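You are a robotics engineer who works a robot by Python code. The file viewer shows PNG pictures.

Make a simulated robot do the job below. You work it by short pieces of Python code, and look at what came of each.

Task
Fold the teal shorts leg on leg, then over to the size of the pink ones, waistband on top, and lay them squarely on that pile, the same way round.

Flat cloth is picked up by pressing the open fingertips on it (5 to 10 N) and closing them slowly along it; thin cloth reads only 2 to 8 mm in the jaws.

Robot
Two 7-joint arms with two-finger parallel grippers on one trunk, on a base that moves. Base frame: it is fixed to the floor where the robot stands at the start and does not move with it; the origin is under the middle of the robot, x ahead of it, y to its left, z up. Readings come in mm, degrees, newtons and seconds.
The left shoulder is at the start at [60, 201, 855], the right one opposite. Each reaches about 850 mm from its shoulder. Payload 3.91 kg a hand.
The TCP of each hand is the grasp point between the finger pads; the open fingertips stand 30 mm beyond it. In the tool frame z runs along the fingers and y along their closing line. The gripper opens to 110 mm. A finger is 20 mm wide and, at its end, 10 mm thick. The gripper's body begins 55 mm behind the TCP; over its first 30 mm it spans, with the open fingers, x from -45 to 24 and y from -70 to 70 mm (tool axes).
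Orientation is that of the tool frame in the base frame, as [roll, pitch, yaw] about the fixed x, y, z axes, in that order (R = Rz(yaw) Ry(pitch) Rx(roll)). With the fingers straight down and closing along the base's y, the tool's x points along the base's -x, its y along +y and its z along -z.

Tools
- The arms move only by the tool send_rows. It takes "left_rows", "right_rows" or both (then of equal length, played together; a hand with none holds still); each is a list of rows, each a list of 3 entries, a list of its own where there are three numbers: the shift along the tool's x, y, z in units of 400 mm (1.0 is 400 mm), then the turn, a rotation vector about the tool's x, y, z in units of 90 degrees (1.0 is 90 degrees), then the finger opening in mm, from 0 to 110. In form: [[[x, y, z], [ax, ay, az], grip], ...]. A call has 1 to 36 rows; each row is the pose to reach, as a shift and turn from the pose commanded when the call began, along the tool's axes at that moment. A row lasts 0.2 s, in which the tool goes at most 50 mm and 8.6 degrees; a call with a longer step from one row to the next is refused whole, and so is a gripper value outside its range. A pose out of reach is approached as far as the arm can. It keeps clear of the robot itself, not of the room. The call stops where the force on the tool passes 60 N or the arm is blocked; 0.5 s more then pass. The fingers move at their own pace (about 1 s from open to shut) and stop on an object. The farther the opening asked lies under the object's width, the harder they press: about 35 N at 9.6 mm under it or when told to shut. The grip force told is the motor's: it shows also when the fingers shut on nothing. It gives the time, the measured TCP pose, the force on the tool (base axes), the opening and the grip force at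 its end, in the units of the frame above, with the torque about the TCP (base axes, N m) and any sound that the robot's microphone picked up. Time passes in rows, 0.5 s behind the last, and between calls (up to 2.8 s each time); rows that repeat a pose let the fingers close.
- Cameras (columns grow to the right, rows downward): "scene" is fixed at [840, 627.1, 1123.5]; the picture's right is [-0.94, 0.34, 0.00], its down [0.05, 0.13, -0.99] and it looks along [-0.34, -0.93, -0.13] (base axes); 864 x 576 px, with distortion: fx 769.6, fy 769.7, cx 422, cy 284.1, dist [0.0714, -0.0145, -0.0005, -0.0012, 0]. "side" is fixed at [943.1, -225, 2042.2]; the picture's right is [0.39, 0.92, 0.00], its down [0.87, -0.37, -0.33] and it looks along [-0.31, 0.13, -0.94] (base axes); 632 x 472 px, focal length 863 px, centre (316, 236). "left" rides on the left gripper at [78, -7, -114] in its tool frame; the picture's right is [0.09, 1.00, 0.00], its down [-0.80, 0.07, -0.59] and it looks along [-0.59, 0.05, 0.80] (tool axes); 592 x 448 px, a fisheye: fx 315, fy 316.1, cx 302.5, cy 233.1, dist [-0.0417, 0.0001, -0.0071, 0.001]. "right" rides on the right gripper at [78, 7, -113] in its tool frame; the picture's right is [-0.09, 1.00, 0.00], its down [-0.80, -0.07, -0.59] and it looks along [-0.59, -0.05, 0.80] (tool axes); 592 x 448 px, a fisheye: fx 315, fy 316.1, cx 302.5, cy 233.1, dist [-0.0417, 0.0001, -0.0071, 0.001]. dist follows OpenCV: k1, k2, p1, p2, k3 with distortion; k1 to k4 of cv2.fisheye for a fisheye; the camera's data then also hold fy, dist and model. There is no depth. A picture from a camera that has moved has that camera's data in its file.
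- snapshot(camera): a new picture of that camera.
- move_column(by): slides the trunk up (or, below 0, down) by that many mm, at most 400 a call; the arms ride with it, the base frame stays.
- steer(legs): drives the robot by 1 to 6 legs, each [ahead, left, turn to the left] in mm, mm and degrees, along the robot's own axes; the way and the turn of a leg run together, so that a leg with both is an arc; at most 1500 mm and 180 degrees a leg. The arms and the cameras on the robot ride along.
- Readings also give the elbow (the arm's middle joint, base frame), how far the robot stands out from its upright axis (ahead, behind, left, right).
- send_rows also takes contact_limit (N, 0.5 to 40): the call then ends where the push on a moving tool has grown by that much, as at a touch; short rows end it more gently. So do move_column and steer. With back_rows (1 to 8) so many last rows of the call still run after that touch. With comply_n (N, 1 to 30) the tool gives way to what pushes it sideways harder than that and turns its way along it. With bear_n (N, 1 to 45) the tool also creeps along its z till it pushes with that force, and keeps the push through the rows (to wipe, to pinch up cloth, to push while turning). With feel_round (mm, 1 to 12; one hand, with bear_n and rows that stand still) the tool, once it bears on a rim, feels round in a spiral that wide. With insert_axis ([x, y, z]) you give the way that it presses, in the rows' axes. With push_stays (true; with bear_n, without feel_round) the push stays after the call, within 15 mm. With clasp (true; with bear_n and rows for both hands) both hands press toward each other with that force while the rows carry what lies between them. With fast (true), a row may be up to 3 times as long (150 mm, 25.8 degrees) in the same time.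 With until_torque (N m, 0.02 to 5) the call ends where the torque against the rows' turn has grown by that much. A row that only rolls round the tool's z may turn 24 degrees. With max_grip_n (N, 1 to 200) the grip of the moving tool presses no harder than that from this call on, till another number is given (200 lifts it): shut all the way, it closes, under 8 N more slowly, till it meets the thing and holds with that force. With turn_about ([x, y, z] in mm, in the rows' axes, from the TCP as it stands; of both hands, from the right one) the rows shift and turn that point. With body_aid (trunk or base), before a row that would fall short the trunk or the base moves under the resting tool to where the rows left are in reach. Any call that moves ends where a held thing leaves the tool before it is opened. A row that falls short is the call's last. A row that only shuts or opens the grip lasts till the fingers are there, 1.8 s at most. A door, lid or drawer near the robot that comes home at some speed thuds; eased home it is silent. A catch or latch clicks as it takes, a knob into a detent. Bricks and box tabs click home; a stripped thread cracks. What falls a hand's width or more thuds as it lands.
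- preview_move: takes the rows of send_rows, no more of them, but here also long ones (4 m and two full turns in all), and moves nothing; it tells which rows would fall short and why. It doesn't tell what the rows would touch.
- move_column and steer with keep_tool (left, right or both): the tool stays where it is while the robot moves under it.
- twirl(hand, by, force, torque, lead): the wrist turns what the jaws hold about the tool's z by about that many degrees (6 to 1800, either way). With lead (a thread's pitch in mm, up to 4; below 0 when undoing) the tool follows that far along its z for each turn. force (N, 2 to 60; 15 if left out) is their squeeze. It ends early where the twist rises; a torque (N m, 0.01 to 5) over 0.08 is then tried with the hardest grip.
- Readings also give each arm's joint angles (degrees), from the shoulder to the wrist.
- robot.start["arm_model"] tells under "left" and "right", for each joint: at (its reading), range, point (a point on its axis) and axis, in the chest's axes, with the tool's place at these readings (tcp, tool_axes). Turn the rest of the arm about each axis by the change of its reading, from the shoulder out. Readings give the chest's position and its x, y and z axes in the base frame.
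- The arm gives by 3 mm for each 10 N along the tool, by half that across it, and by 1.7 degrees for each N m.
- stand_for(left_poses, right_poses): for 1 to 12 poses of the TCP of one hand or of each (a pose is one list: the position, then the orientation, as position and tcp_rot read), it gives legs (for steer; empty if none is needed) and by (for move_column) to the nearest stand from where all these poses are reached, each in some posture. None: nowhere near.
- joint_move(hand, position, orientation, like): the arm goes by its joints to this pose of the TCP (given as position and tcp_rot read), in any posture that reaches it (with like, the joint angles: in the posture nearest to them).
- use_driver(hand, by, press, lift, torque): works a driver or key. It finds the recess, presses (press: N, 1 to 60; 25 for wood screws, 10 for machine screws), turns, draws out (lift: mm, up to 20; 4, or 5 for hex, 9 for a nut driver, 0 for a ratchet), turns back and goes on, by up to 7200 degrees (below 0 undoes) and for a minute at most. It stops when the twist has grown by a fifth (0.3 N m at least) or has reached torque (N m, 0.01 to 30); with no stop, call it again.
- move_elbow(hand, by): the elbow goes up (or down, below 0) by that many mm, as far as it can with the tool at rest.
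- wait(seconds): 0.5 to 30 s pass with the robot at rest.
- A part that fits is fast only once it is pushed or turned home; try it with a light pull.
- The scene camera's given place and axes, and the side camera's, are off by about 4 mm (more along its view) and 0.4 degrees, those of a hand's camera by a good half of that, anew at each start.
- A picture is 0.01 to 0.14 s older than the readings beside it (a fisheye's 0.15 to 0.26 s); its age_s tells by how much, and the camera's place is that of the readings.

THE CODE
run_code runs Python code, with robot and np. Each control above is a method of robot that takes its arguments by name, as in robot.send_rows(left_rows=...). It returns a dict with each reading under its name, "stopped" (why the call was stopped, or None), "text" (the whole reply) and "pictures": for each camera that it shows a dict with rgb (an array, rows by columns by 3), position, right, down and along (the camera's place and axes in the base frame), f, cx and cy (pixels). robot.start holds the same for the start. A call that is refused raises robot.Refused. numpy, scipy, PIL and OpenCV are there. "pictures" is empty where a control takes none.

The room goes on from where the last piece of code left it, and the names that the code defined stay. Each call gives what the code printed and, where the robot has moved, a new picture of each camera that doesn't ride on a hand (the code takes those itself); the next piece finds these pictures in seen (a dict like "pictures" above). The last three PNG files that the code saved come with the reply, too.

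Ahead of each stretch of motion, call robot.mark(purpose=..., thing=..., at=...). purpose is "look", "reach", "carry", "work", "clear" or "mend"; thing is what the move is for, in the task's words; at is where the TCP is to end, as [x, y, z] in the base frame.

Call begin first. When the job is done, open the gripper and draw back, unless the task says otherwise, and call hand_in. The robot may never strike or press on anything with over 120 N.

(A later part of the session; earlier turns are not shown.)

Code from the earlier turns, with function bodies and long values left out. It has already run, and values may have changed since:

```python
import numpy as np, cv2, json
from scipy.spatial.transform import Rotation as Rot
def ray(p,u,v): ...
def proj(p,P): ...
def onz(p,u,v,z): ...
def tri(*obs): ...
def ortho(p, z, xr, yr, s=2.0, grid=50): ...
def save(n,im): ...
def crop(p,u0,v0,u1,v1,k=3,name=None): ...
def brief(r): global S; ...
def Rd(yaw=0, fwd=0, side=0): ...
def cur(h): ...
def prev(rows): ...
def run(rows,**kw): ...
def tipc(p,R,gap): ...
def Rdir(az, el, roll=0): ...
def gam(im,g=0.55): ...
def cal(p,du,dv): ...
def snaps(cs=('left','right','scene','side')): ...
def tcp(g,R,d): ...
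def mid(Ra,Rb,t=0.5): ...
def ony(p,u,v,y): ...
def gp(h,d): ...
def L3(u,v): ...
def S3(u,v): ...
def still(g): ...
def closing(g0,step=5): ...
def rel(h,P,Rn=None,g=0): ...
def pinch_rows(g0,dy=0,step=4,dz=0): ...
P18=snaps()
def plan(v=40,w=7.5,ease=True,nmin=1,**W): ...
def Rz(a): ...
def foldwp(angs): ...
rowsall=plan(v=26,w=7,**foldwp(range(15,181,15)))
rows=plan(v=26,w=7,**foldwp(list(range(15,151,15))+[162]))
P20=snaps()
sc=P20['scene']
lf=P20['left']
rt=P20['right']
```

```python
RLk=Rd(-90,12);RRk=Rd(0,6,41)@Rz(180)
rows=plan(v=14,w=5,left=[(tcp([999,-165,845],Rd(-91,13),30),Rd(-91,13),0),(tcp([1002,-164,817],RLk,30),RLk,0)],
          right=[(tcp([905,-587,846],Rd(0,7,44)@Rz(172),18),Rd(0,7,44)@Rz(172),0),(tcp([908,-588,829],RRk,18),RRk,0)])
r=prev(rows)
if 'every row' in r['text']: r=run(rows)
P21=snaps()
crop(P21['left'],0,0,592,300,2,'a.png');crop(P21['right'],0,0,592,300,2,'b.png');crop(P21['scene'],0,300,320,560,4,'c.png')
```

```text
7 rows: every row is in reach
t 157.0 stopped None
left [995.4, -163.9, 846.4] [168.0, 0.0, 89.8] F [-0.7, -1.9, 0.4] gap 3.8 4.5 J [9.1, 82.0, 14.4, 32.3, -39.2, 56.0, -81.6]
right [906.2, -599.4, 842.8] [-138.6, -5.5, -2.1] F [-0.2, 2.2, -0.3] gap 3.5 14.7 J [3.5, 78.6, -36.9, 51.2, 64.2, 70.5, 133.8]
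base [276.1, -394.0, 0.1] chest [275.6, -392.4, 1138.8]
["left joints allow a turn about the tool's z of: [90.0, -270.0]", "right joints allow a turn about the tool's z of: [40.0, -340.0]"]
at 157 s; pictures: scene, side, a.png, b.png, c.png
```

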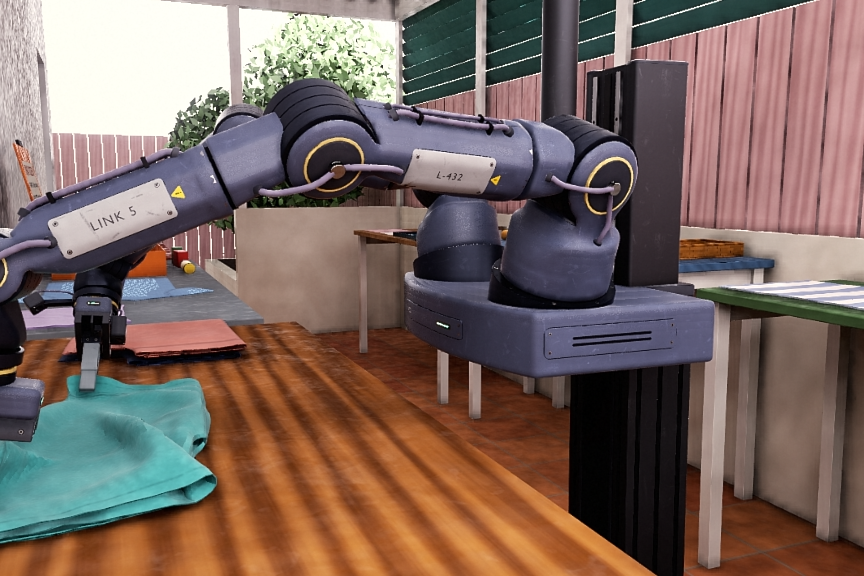

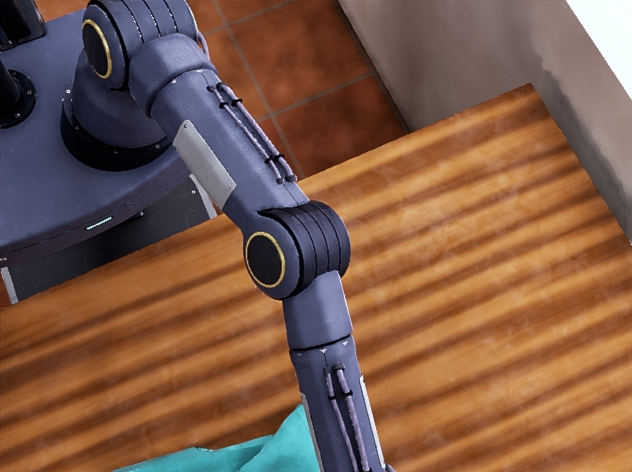

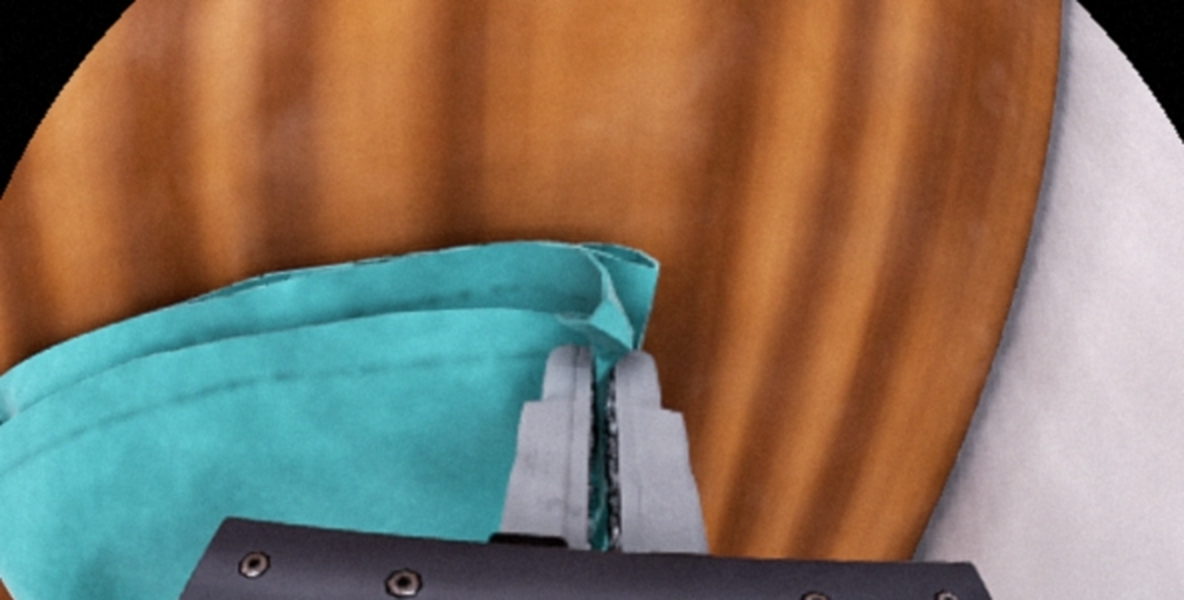

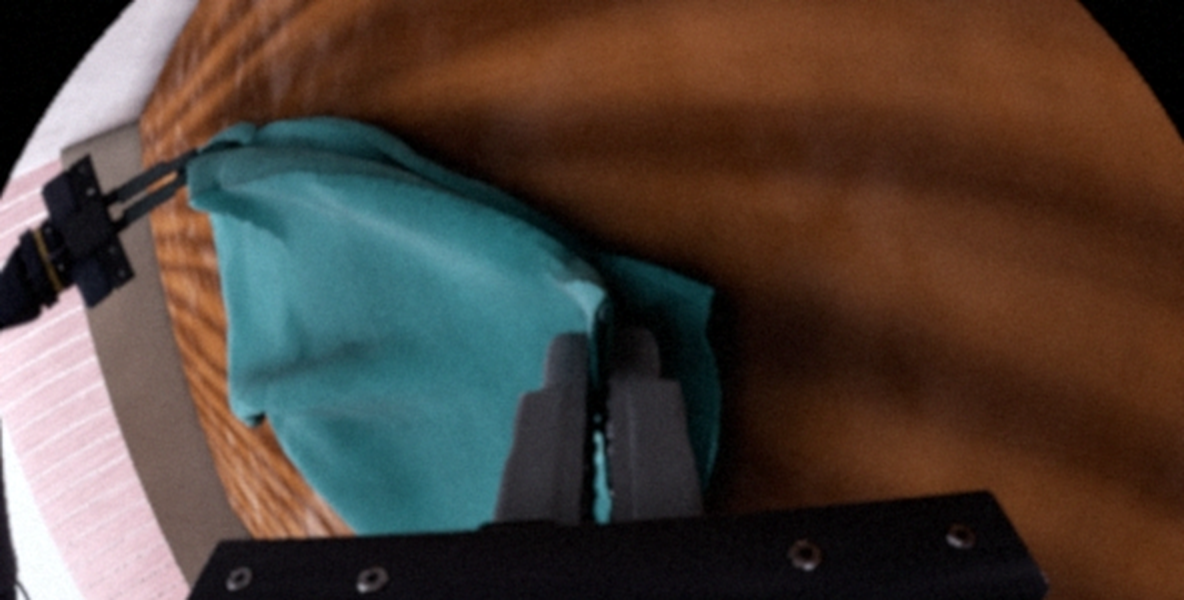

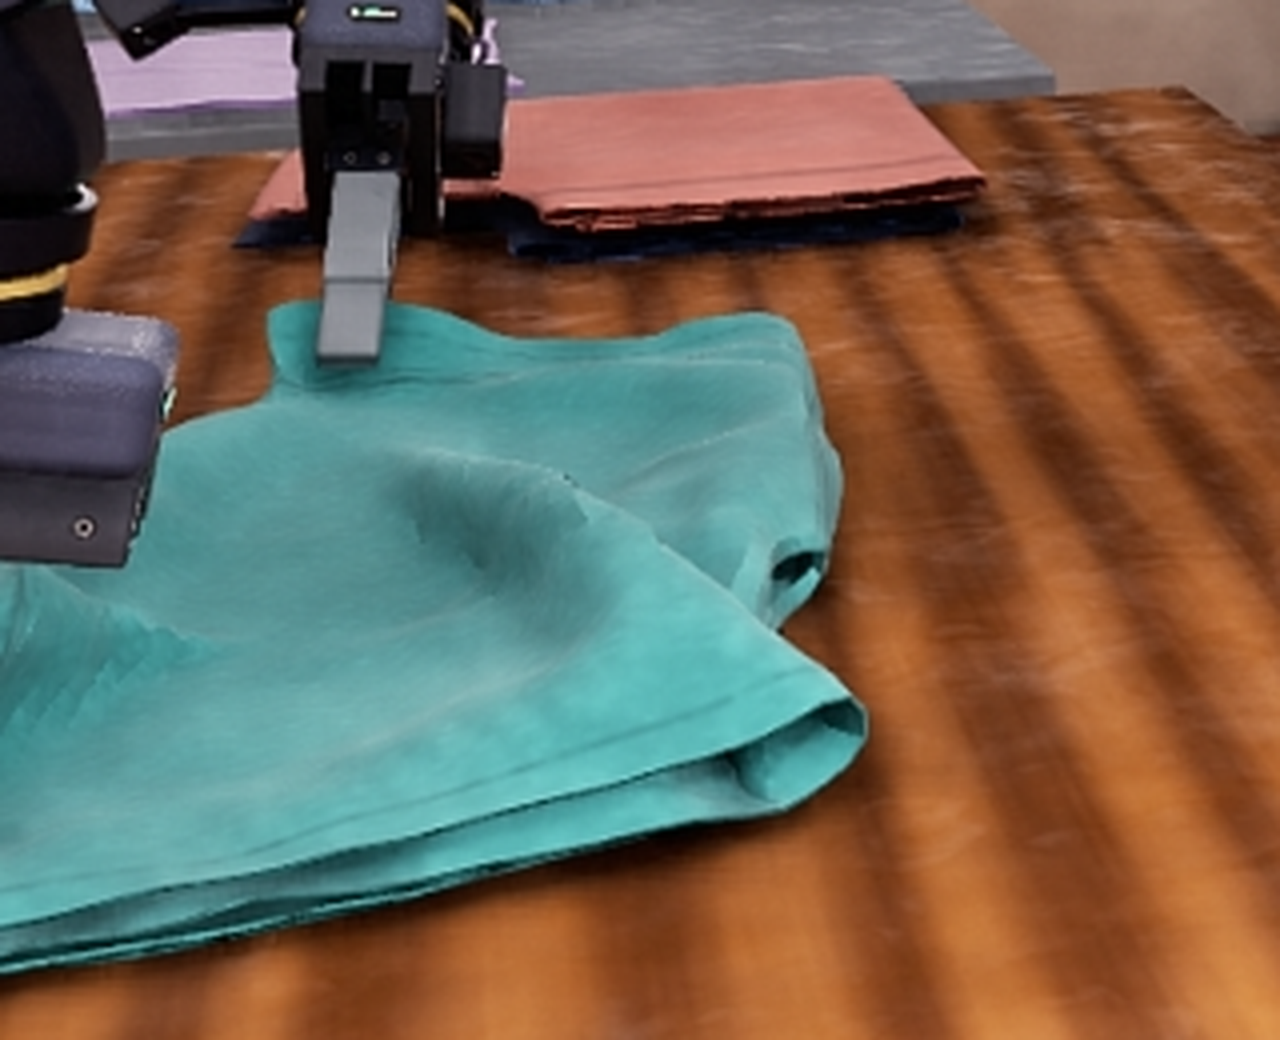

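```python
robot.mark(purpose='clear',thing='teal shorts, folded leg on leg',at=[745,-400,1060])
p,R=cur('left');q,Q=cur('right');f=Q[:,2]
Lp=[rel('left',p+[1,-2,0],g=20),rel('left',p+[3,-3,1],g=36),rel('left',p+[5,-3,3],g=50),rel('left',p+[8,-3,5],g=56),rel('left',p+[12,-3,8],g=56),rel('left',p+[16,-3,16],g=56)]
Rp=[rel('right',q+[0,1.5,0],g=16),rel('right',q+[0,2,1.5],g=22),rel('right',q+[0,0,3],g=24),rel('right',q+[0,-6,5],g=26),rel('right',q+[0,-15,8],g=28),rel('right',q+[0,-26,14],g=30)]
rows=plan(v=35,w=7,left=[(p+[14,-3,30],None,56),(p+[-5,-15,95],Rd(-80,12),56),([860,-290,1020],Rd(-40,8),56),([745,-400,1060],Rd(0,4),56)],
          right=[(q+[0,-34,22],None,32),(q+[-3,-45,50],None,40),(q+[-5,-48,65],Rd(0,6,34)@Rz(180),48),(q+[-6,-48,75],Rd(0,6,28)@Rz(180),50)])
rows={'left_rows':Lp+rows['left_rows'][1:],'right_rows':Rp+[[a,b,max(g,32)] for a,b,g in rows['right_rows'][1:]]}
r=prev(rows)
if 'every row' in r['text']: r=run(rows)
P22=snaps()
save('a.png',ortho(P22['left'],812,(660,1100),(-680,-60),2.0));crop(P22['right'],0,0,592,300,2,'b.png');crop(P22['scene'],0,300,320,560,4,'c.png')
```

```text
22 rows: every row is in reach
t 161.9 stopped None
left [746.2, -401.2, 1061.0] [179.7, 3.9, -179.8] F [0.4, -0.2, 0.1] gap 55.7 0.1 J [-31.4, 42.3, -0.2, 88.3, -22.7, 58.9, 44.3]
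right [899.9, -647.3, 917.8] [-152.2, -5.6, -1.5] F [-0.5, 0.4, -0.1] gap 49.6 0.0 J [-4.6, 68.5, -47.0, 59.0, 57.0, 69.7, 137.9]
base [276.1, -394.0, 0.1] chest [275.2, -392.7, 1139.0]
["left joints allow a turn about the tool's z of: [240.0, -190.0]", "right joints allow a turn about the tool's z of: [30.0, -350.0]"]
at 162 s; pictures: scene, side, a.png, b.png, c.png
```

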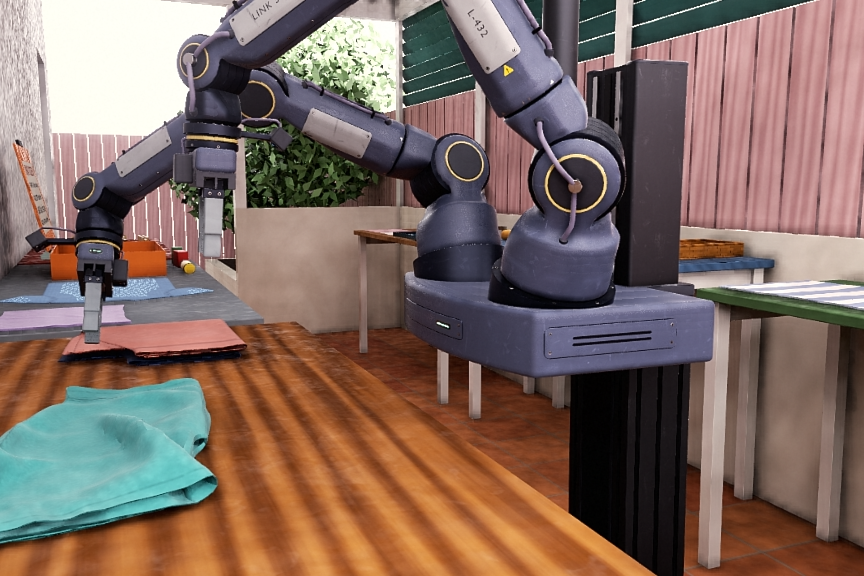

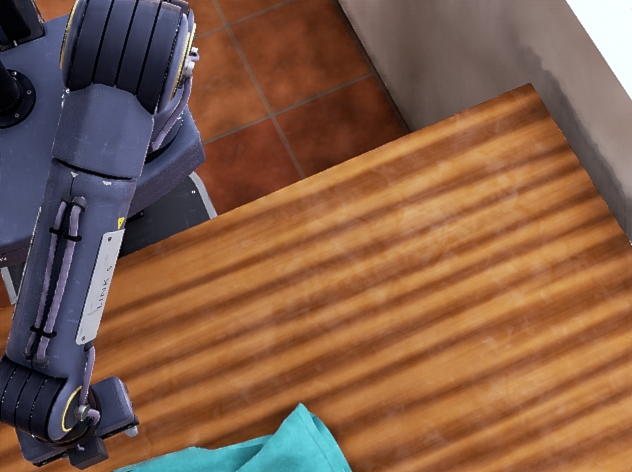

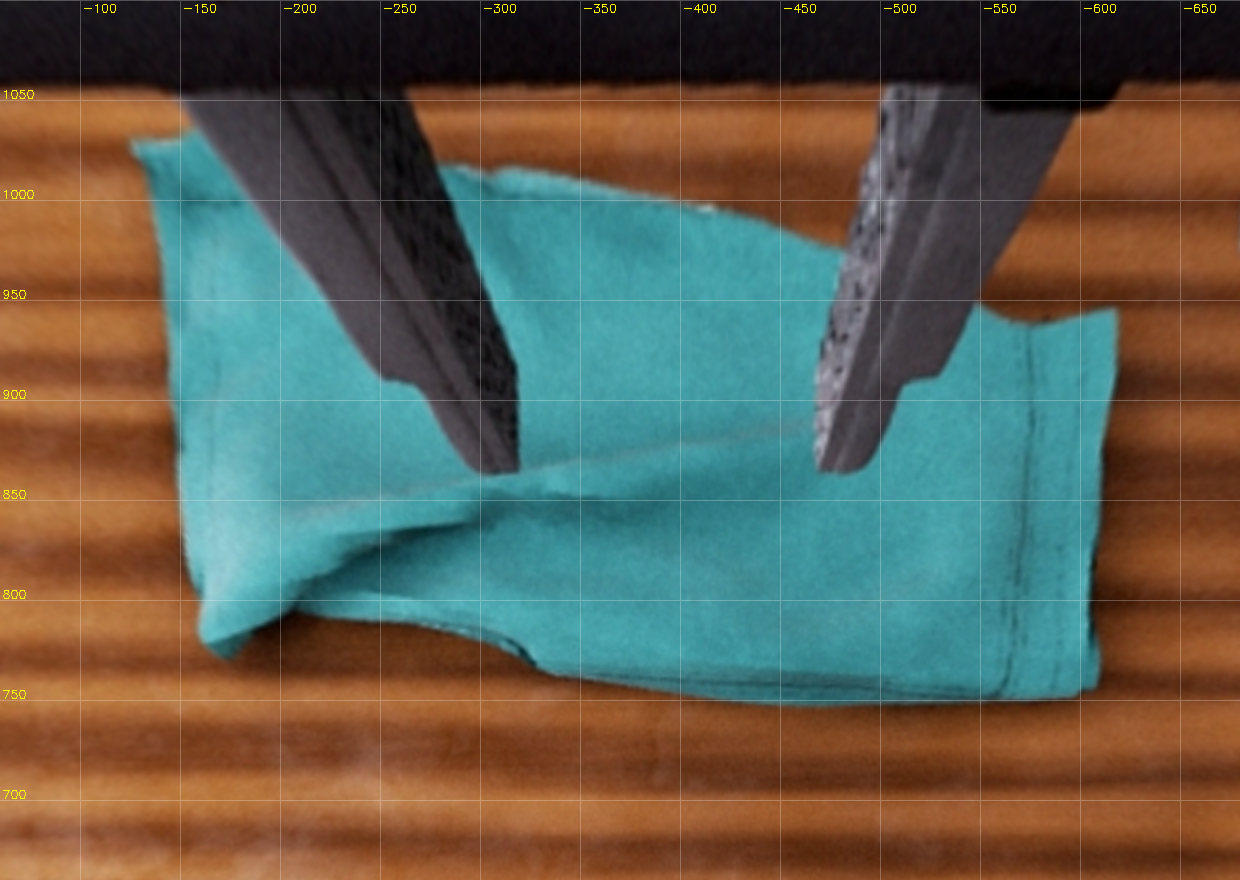

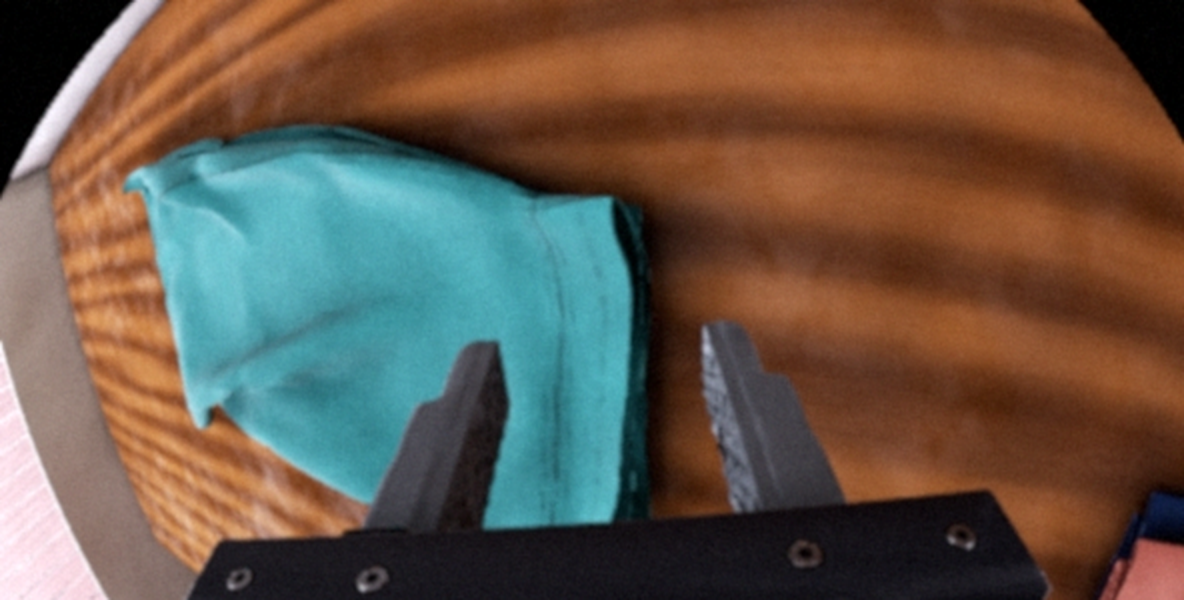

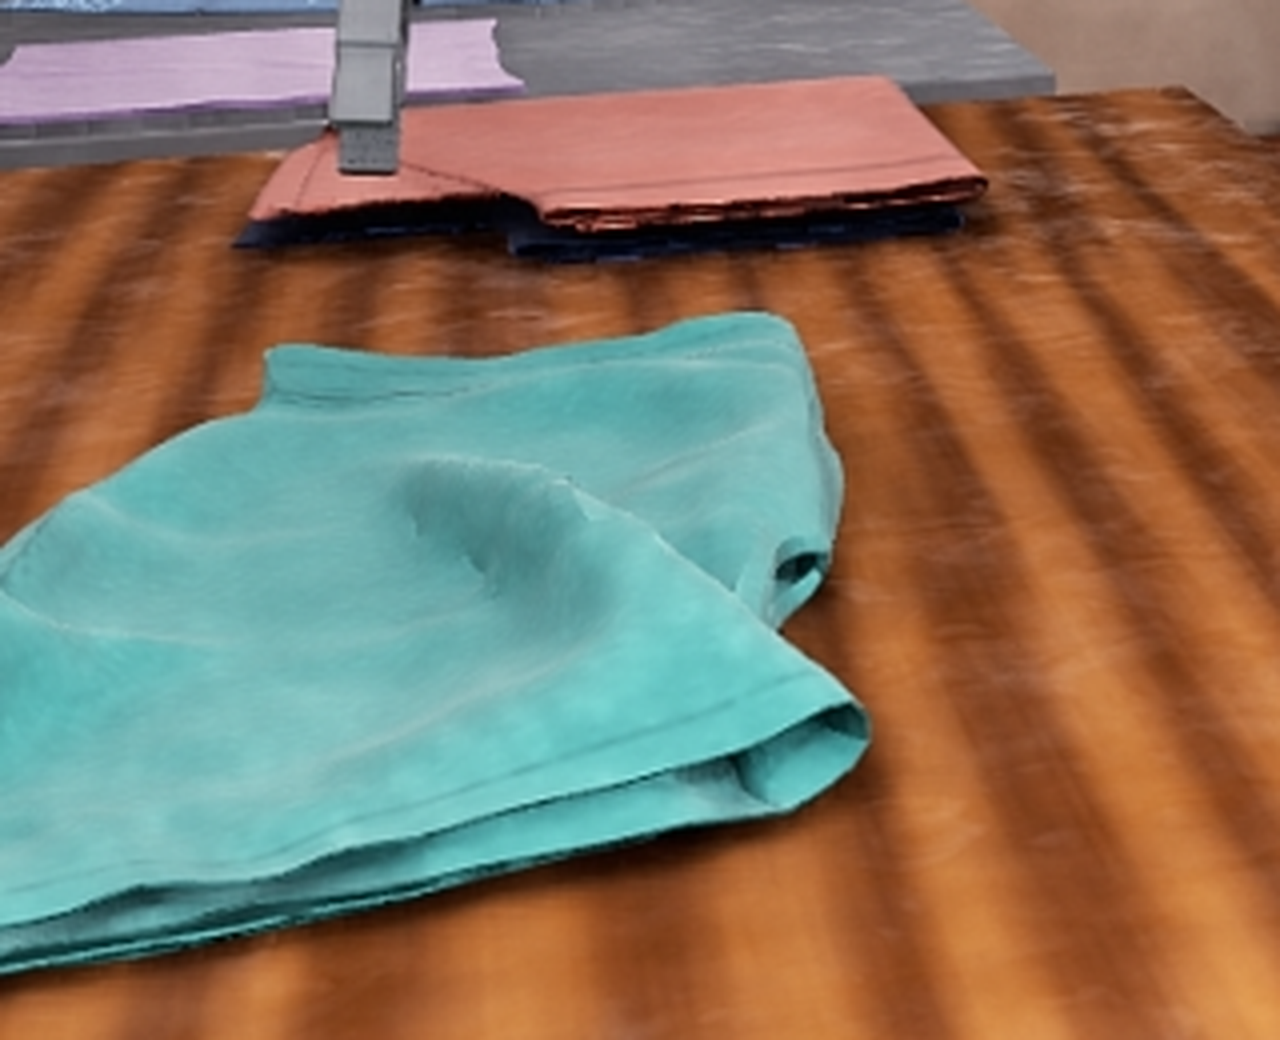

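```python
lf,rt,sc=P22['left'],P22['right'],P22['scene']
save('a.png',gam(ortho(rt,803,(730,990),(-680,-500),4,20),0.75))
save('b.png',ortho(lf,812,(730,990),(-680,-500),4,20))
def Lo(x,y,z=812): return (lf,*proj(lf,[x,y,z]))
print('far top corner',tri(Lo(945,-618),(rt,306,99),(sc,67,387)))
print('near top corner',tri(Lo(757,-608),(sc,194,378.5)))
print('ridge',tri(Lo(856,-305),(sc,141,420)))
print('inner hem',tri(Lo(775,-170),(sc,217,478)))
print('crotch',tri(Lo(766,-328),(sc,207,438)))
```

```text
far top corner (array([ 938.4, -607.4,  823.8]), [4.6, 5.5, 1.9])
near top corner (array([ 757.1, -605. ,  818.5]), [1.8, 1.8])
ridge (array([ 838.1, -315. ,  846.2]), [0.6, 0.6])
inner hem (array([ 770.2, -174.1,  818.1]), [2.7, 2.7])
crotch (array([ 765.1, -327.9,  811.6]), [1.0, 1.0])
at 162 s; pictures: a.png, b.png
```

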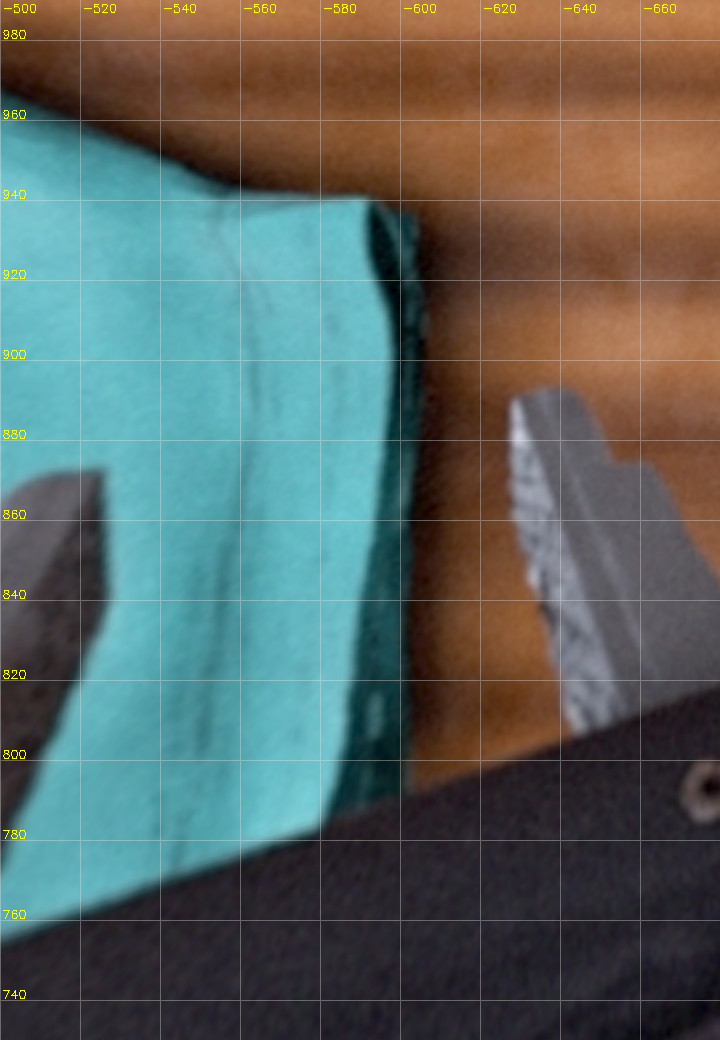

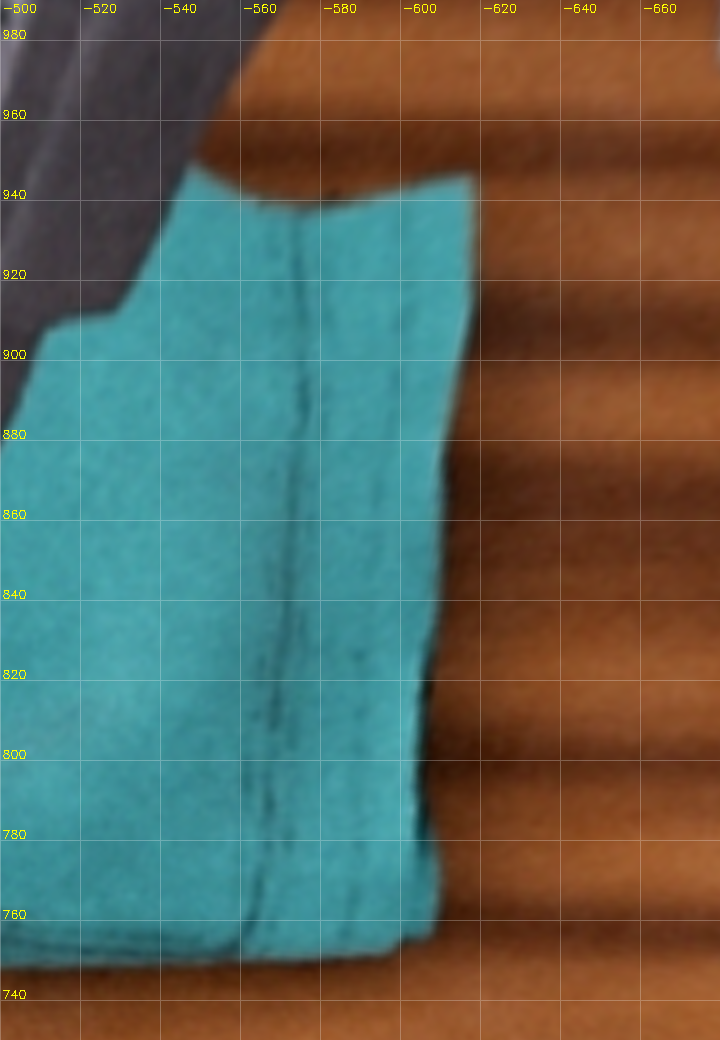

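```python
robot.mark(purpose='work',thing='teal shorts, smooth the legs',at=[992,-295,840])
RS=Rd(0,20)
rows=plan(v=35,left=[(tcp([945,-305,900],RS,30),RS,110),(tcp([968,-295,838],RS,30),RS,110)])
r=prev(rows)
r=run(rows)
r=run(plan(v=6,ease=False,left=[(tcp([968,-295,806],RS,30),RS,110)]),contact_limit=4)
P23=snaps(('left','scene'))
crop(P23['left'],0,0,592,300,2,'a.png');crop(P23['scene'],0,300,320,560,4,'c.png')
```

```text
12 rows: every row is in reach
t 164.5 stopped None
left [958.4, -295.9, 865.1] [-179.7, 19.9, -179.7] F [0.0, -0.4, 0.3] gap 107.8 0.0 J [-10.0, 73.6, -5.9, 58.1, -29.4, 34.2, 28.4]
right [899.9, -647.3, 917.9] [-152.1, -5.6, -1.5] F [-0.4, -0.1, -0.1] gap 49.6 0.0 J [-4.6, 68.4, -47.0, 59.1, 57.0, 69.6, 137.8]
base [276.1, -394.0, 0.1] chest [275.6, -392.7, 1139.0]
["left joints allow a turn about the tool's z of: [210.0, -180.0]"]
t 166.2 stopped None
left [957.8, -294.5, 835.4] [179.8, 20.1, 179.7] F [0.1, 0.0, 2.1] gap 107.8 0.2 J [-9.3, 77.2, -6.7, 56.6, -29.9, 31.9, 28.5]
right [899.8, -647.3, 918.0] [-152.1, -5.6, -1.5] F [-0.6, -0.2, 0.3] gap 49.6 0.0 J [-4.6, 68.4, -47.0, 59.1, 57.0, 69.7, 137.8]
base [276.1, -394.0, 0.1] chest [275.4, -392.7, 1139.0]
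["left joints allow a turn about the tool's z of: [210.0, -180.0]"]
at 166 s; pictures: scene, side, a.png, c.png
```

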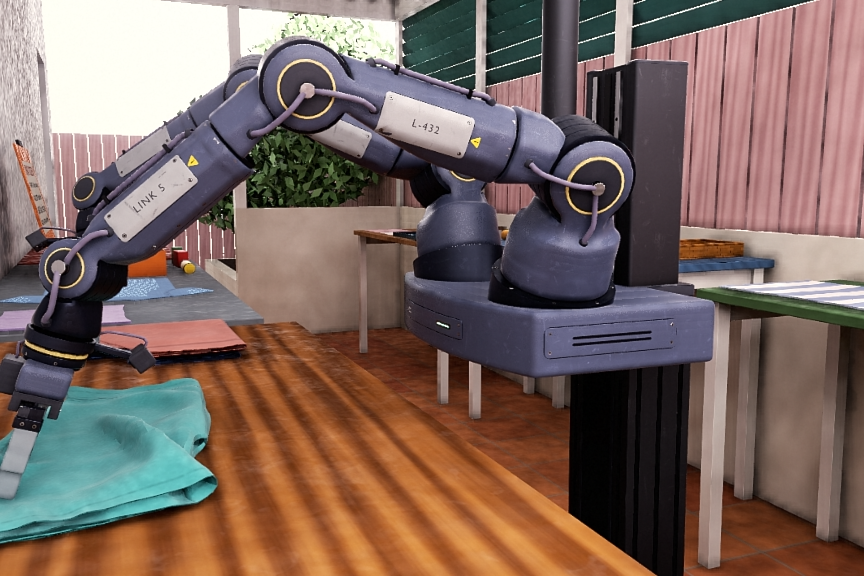

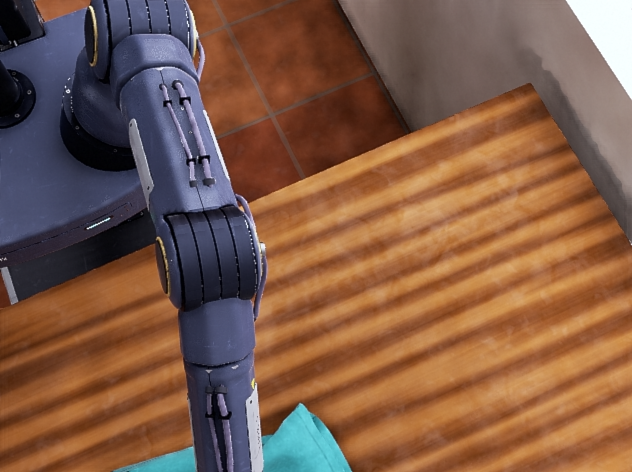

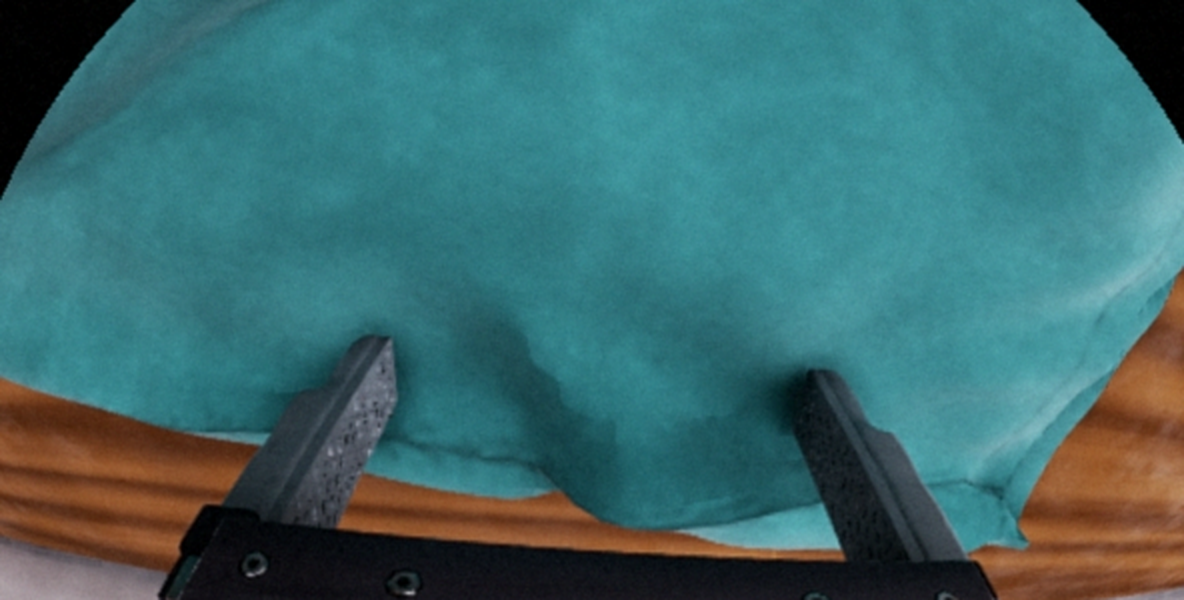

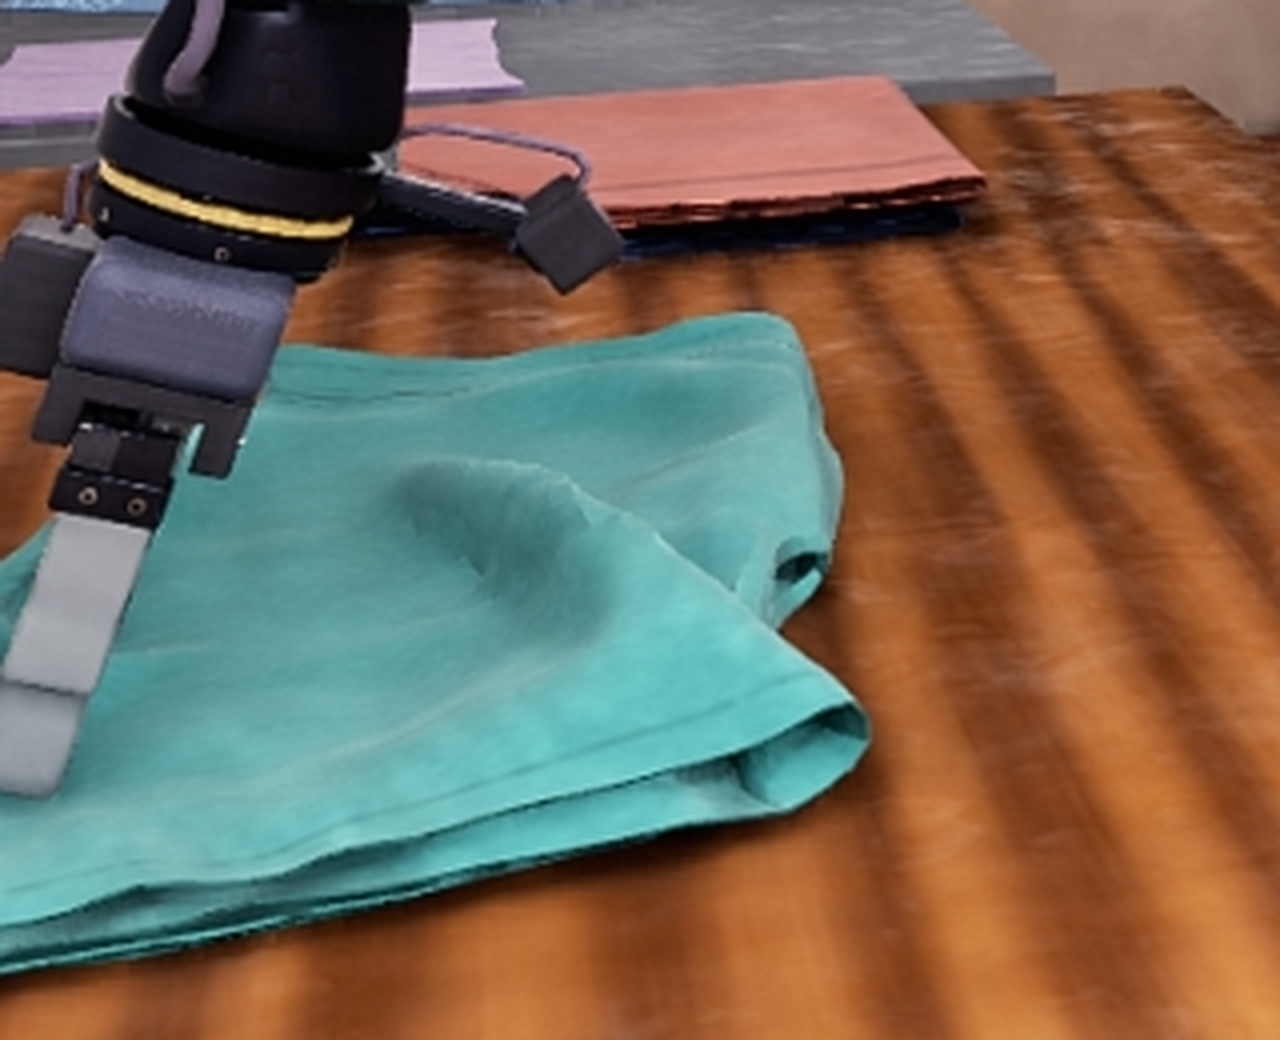

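```python
p,R=cur('left')
r=run(plan(v=6,left=[(p+[28,0,-0.3],None,110)]))
P23=snaps(('left','scene'))
crop(P23['left'],0,0,592,300,2,'a.png');crop(P23['scene'],0,300,320,560,4,'c.png')
```

```text
t 167.8 stopped None
left [985.0, -294.6, 834.8] [179.9, 19.9, 179.7] F [-2.2, -0.7, 3.2] gap 107.8 0.1 J [-7.4, 81.7, -4.2, 45.6, -28.7, 37.9, 24.1]
right [899.8, -647.3, 917.9] [-152.1, -5.6, -1.5] F [-0.9, 0.2, -0.1] gap 49.6 0.0 J [-4.6, 68.4, -47.0, 59.1, 57.0, 69.7, 137.9]
base [276.0, -394.0, 0.1] chest [275.3, -392.7, 1139.0]
["left joints allow a turn about the tool's z of: [210.0, -170.0]"]
at 168 s; pictures: scene, side, a.png, c.png
```

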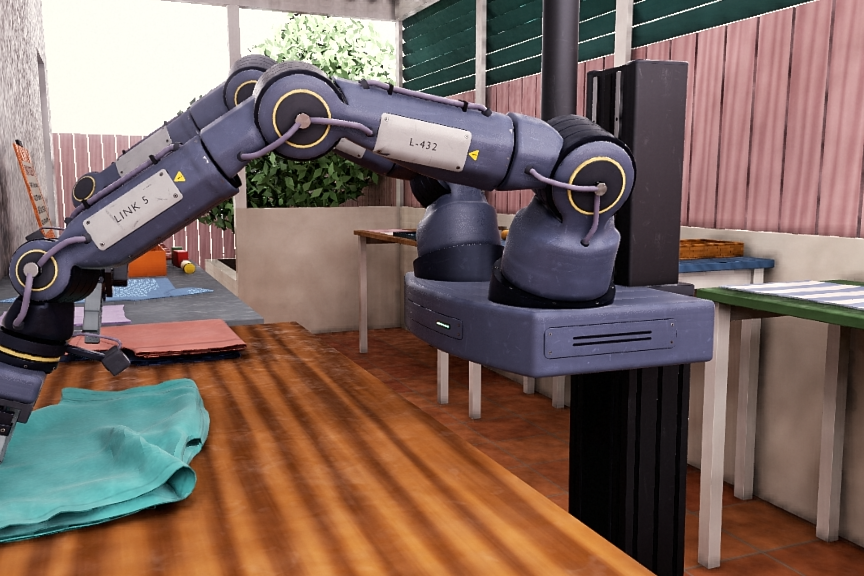

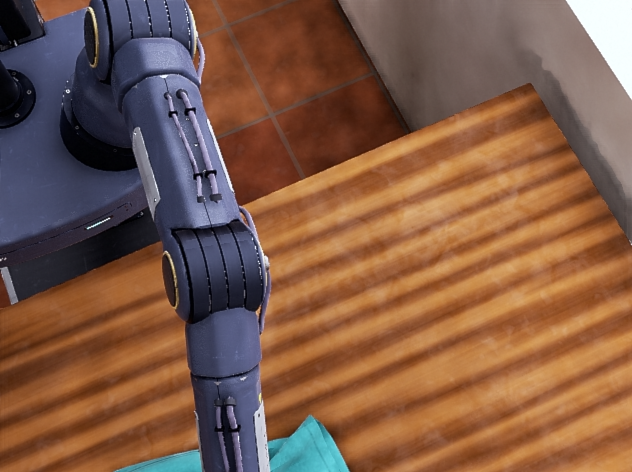

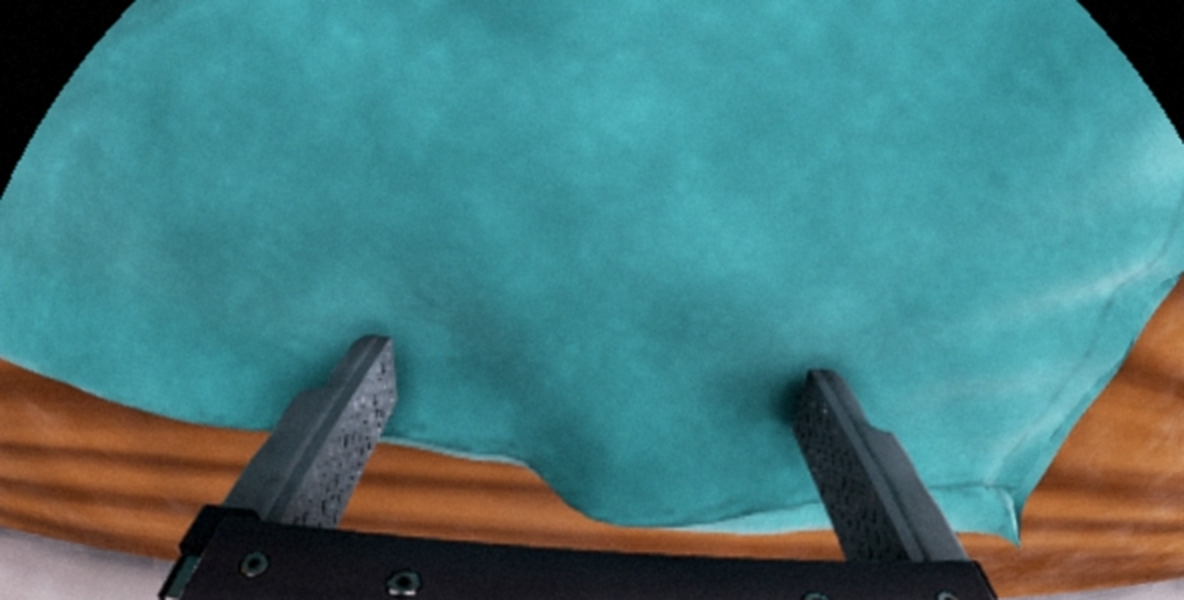

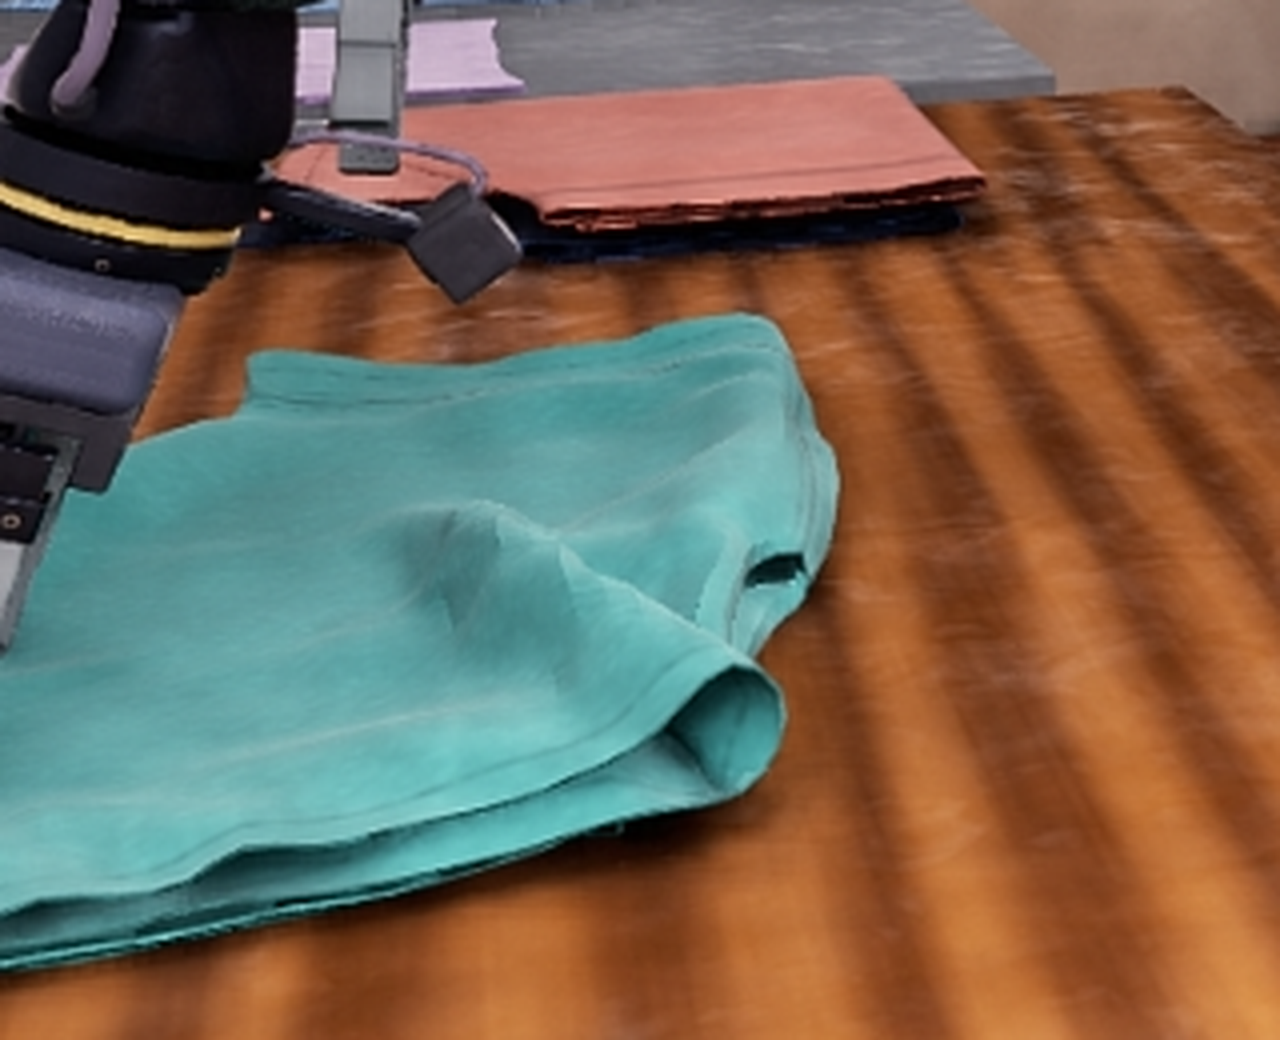

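```python
robot.mark(purpose='reach',thing='teal shorts, waistband',at=[774,-590,834])
RWL=Rd(0,6,4.5);RWR=Rd(0,3,4.5)@Rz(180)
p,R=cur('left');q,Q=cur('right')
rows=plan(v=35,left=[(p+[-3,0,30],None,100),([900,-390,930],Rd(0,14),75),(tcp([790,-565,885],RWL,30),RWL,56),(tcp([778,-588,838],RWL,30),RWL,56)],
          right=[(q+[1,2,0],None,52),(q+[8,20,-5],Rd(0,5,18)@Rz(180),56),(tcp([920,-594,865],RWR,30),RWR,56),(tcp([922,-591,838],RWR,30),RWR,56)])
r=prev(rows)
if 'every row' in r['text']: r=run(rows)
P24=snaps()
crop(P24['left'],100,0,500,290,3,'a.png');save('b.png',gam(crop(P24['right'],100,0,500,290,3),0.75));crop(P24['scene'],30,320,250,430,6,'c.png')
```

```text
15 rows: left hand would fall short: row 10, 11, 12, 13 (row 10: the arm would meet the other arm; short by 13.0 mm and 1.0 degrees; another posture of the arm reaches the last pose; with body_aid the robot looks for a place from which the rows are in reach)
right hand would fall short: row 12, 13 (row 12: the arm would meet the other arm; short by 7.0 mm and 2.0 degrees; another posture of the arm reaches the last pose; with body_aid the robot looks for a place from which the rows are in reach)
at 168 s; pictures: scene, side, a.png, b.png, c.png
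```

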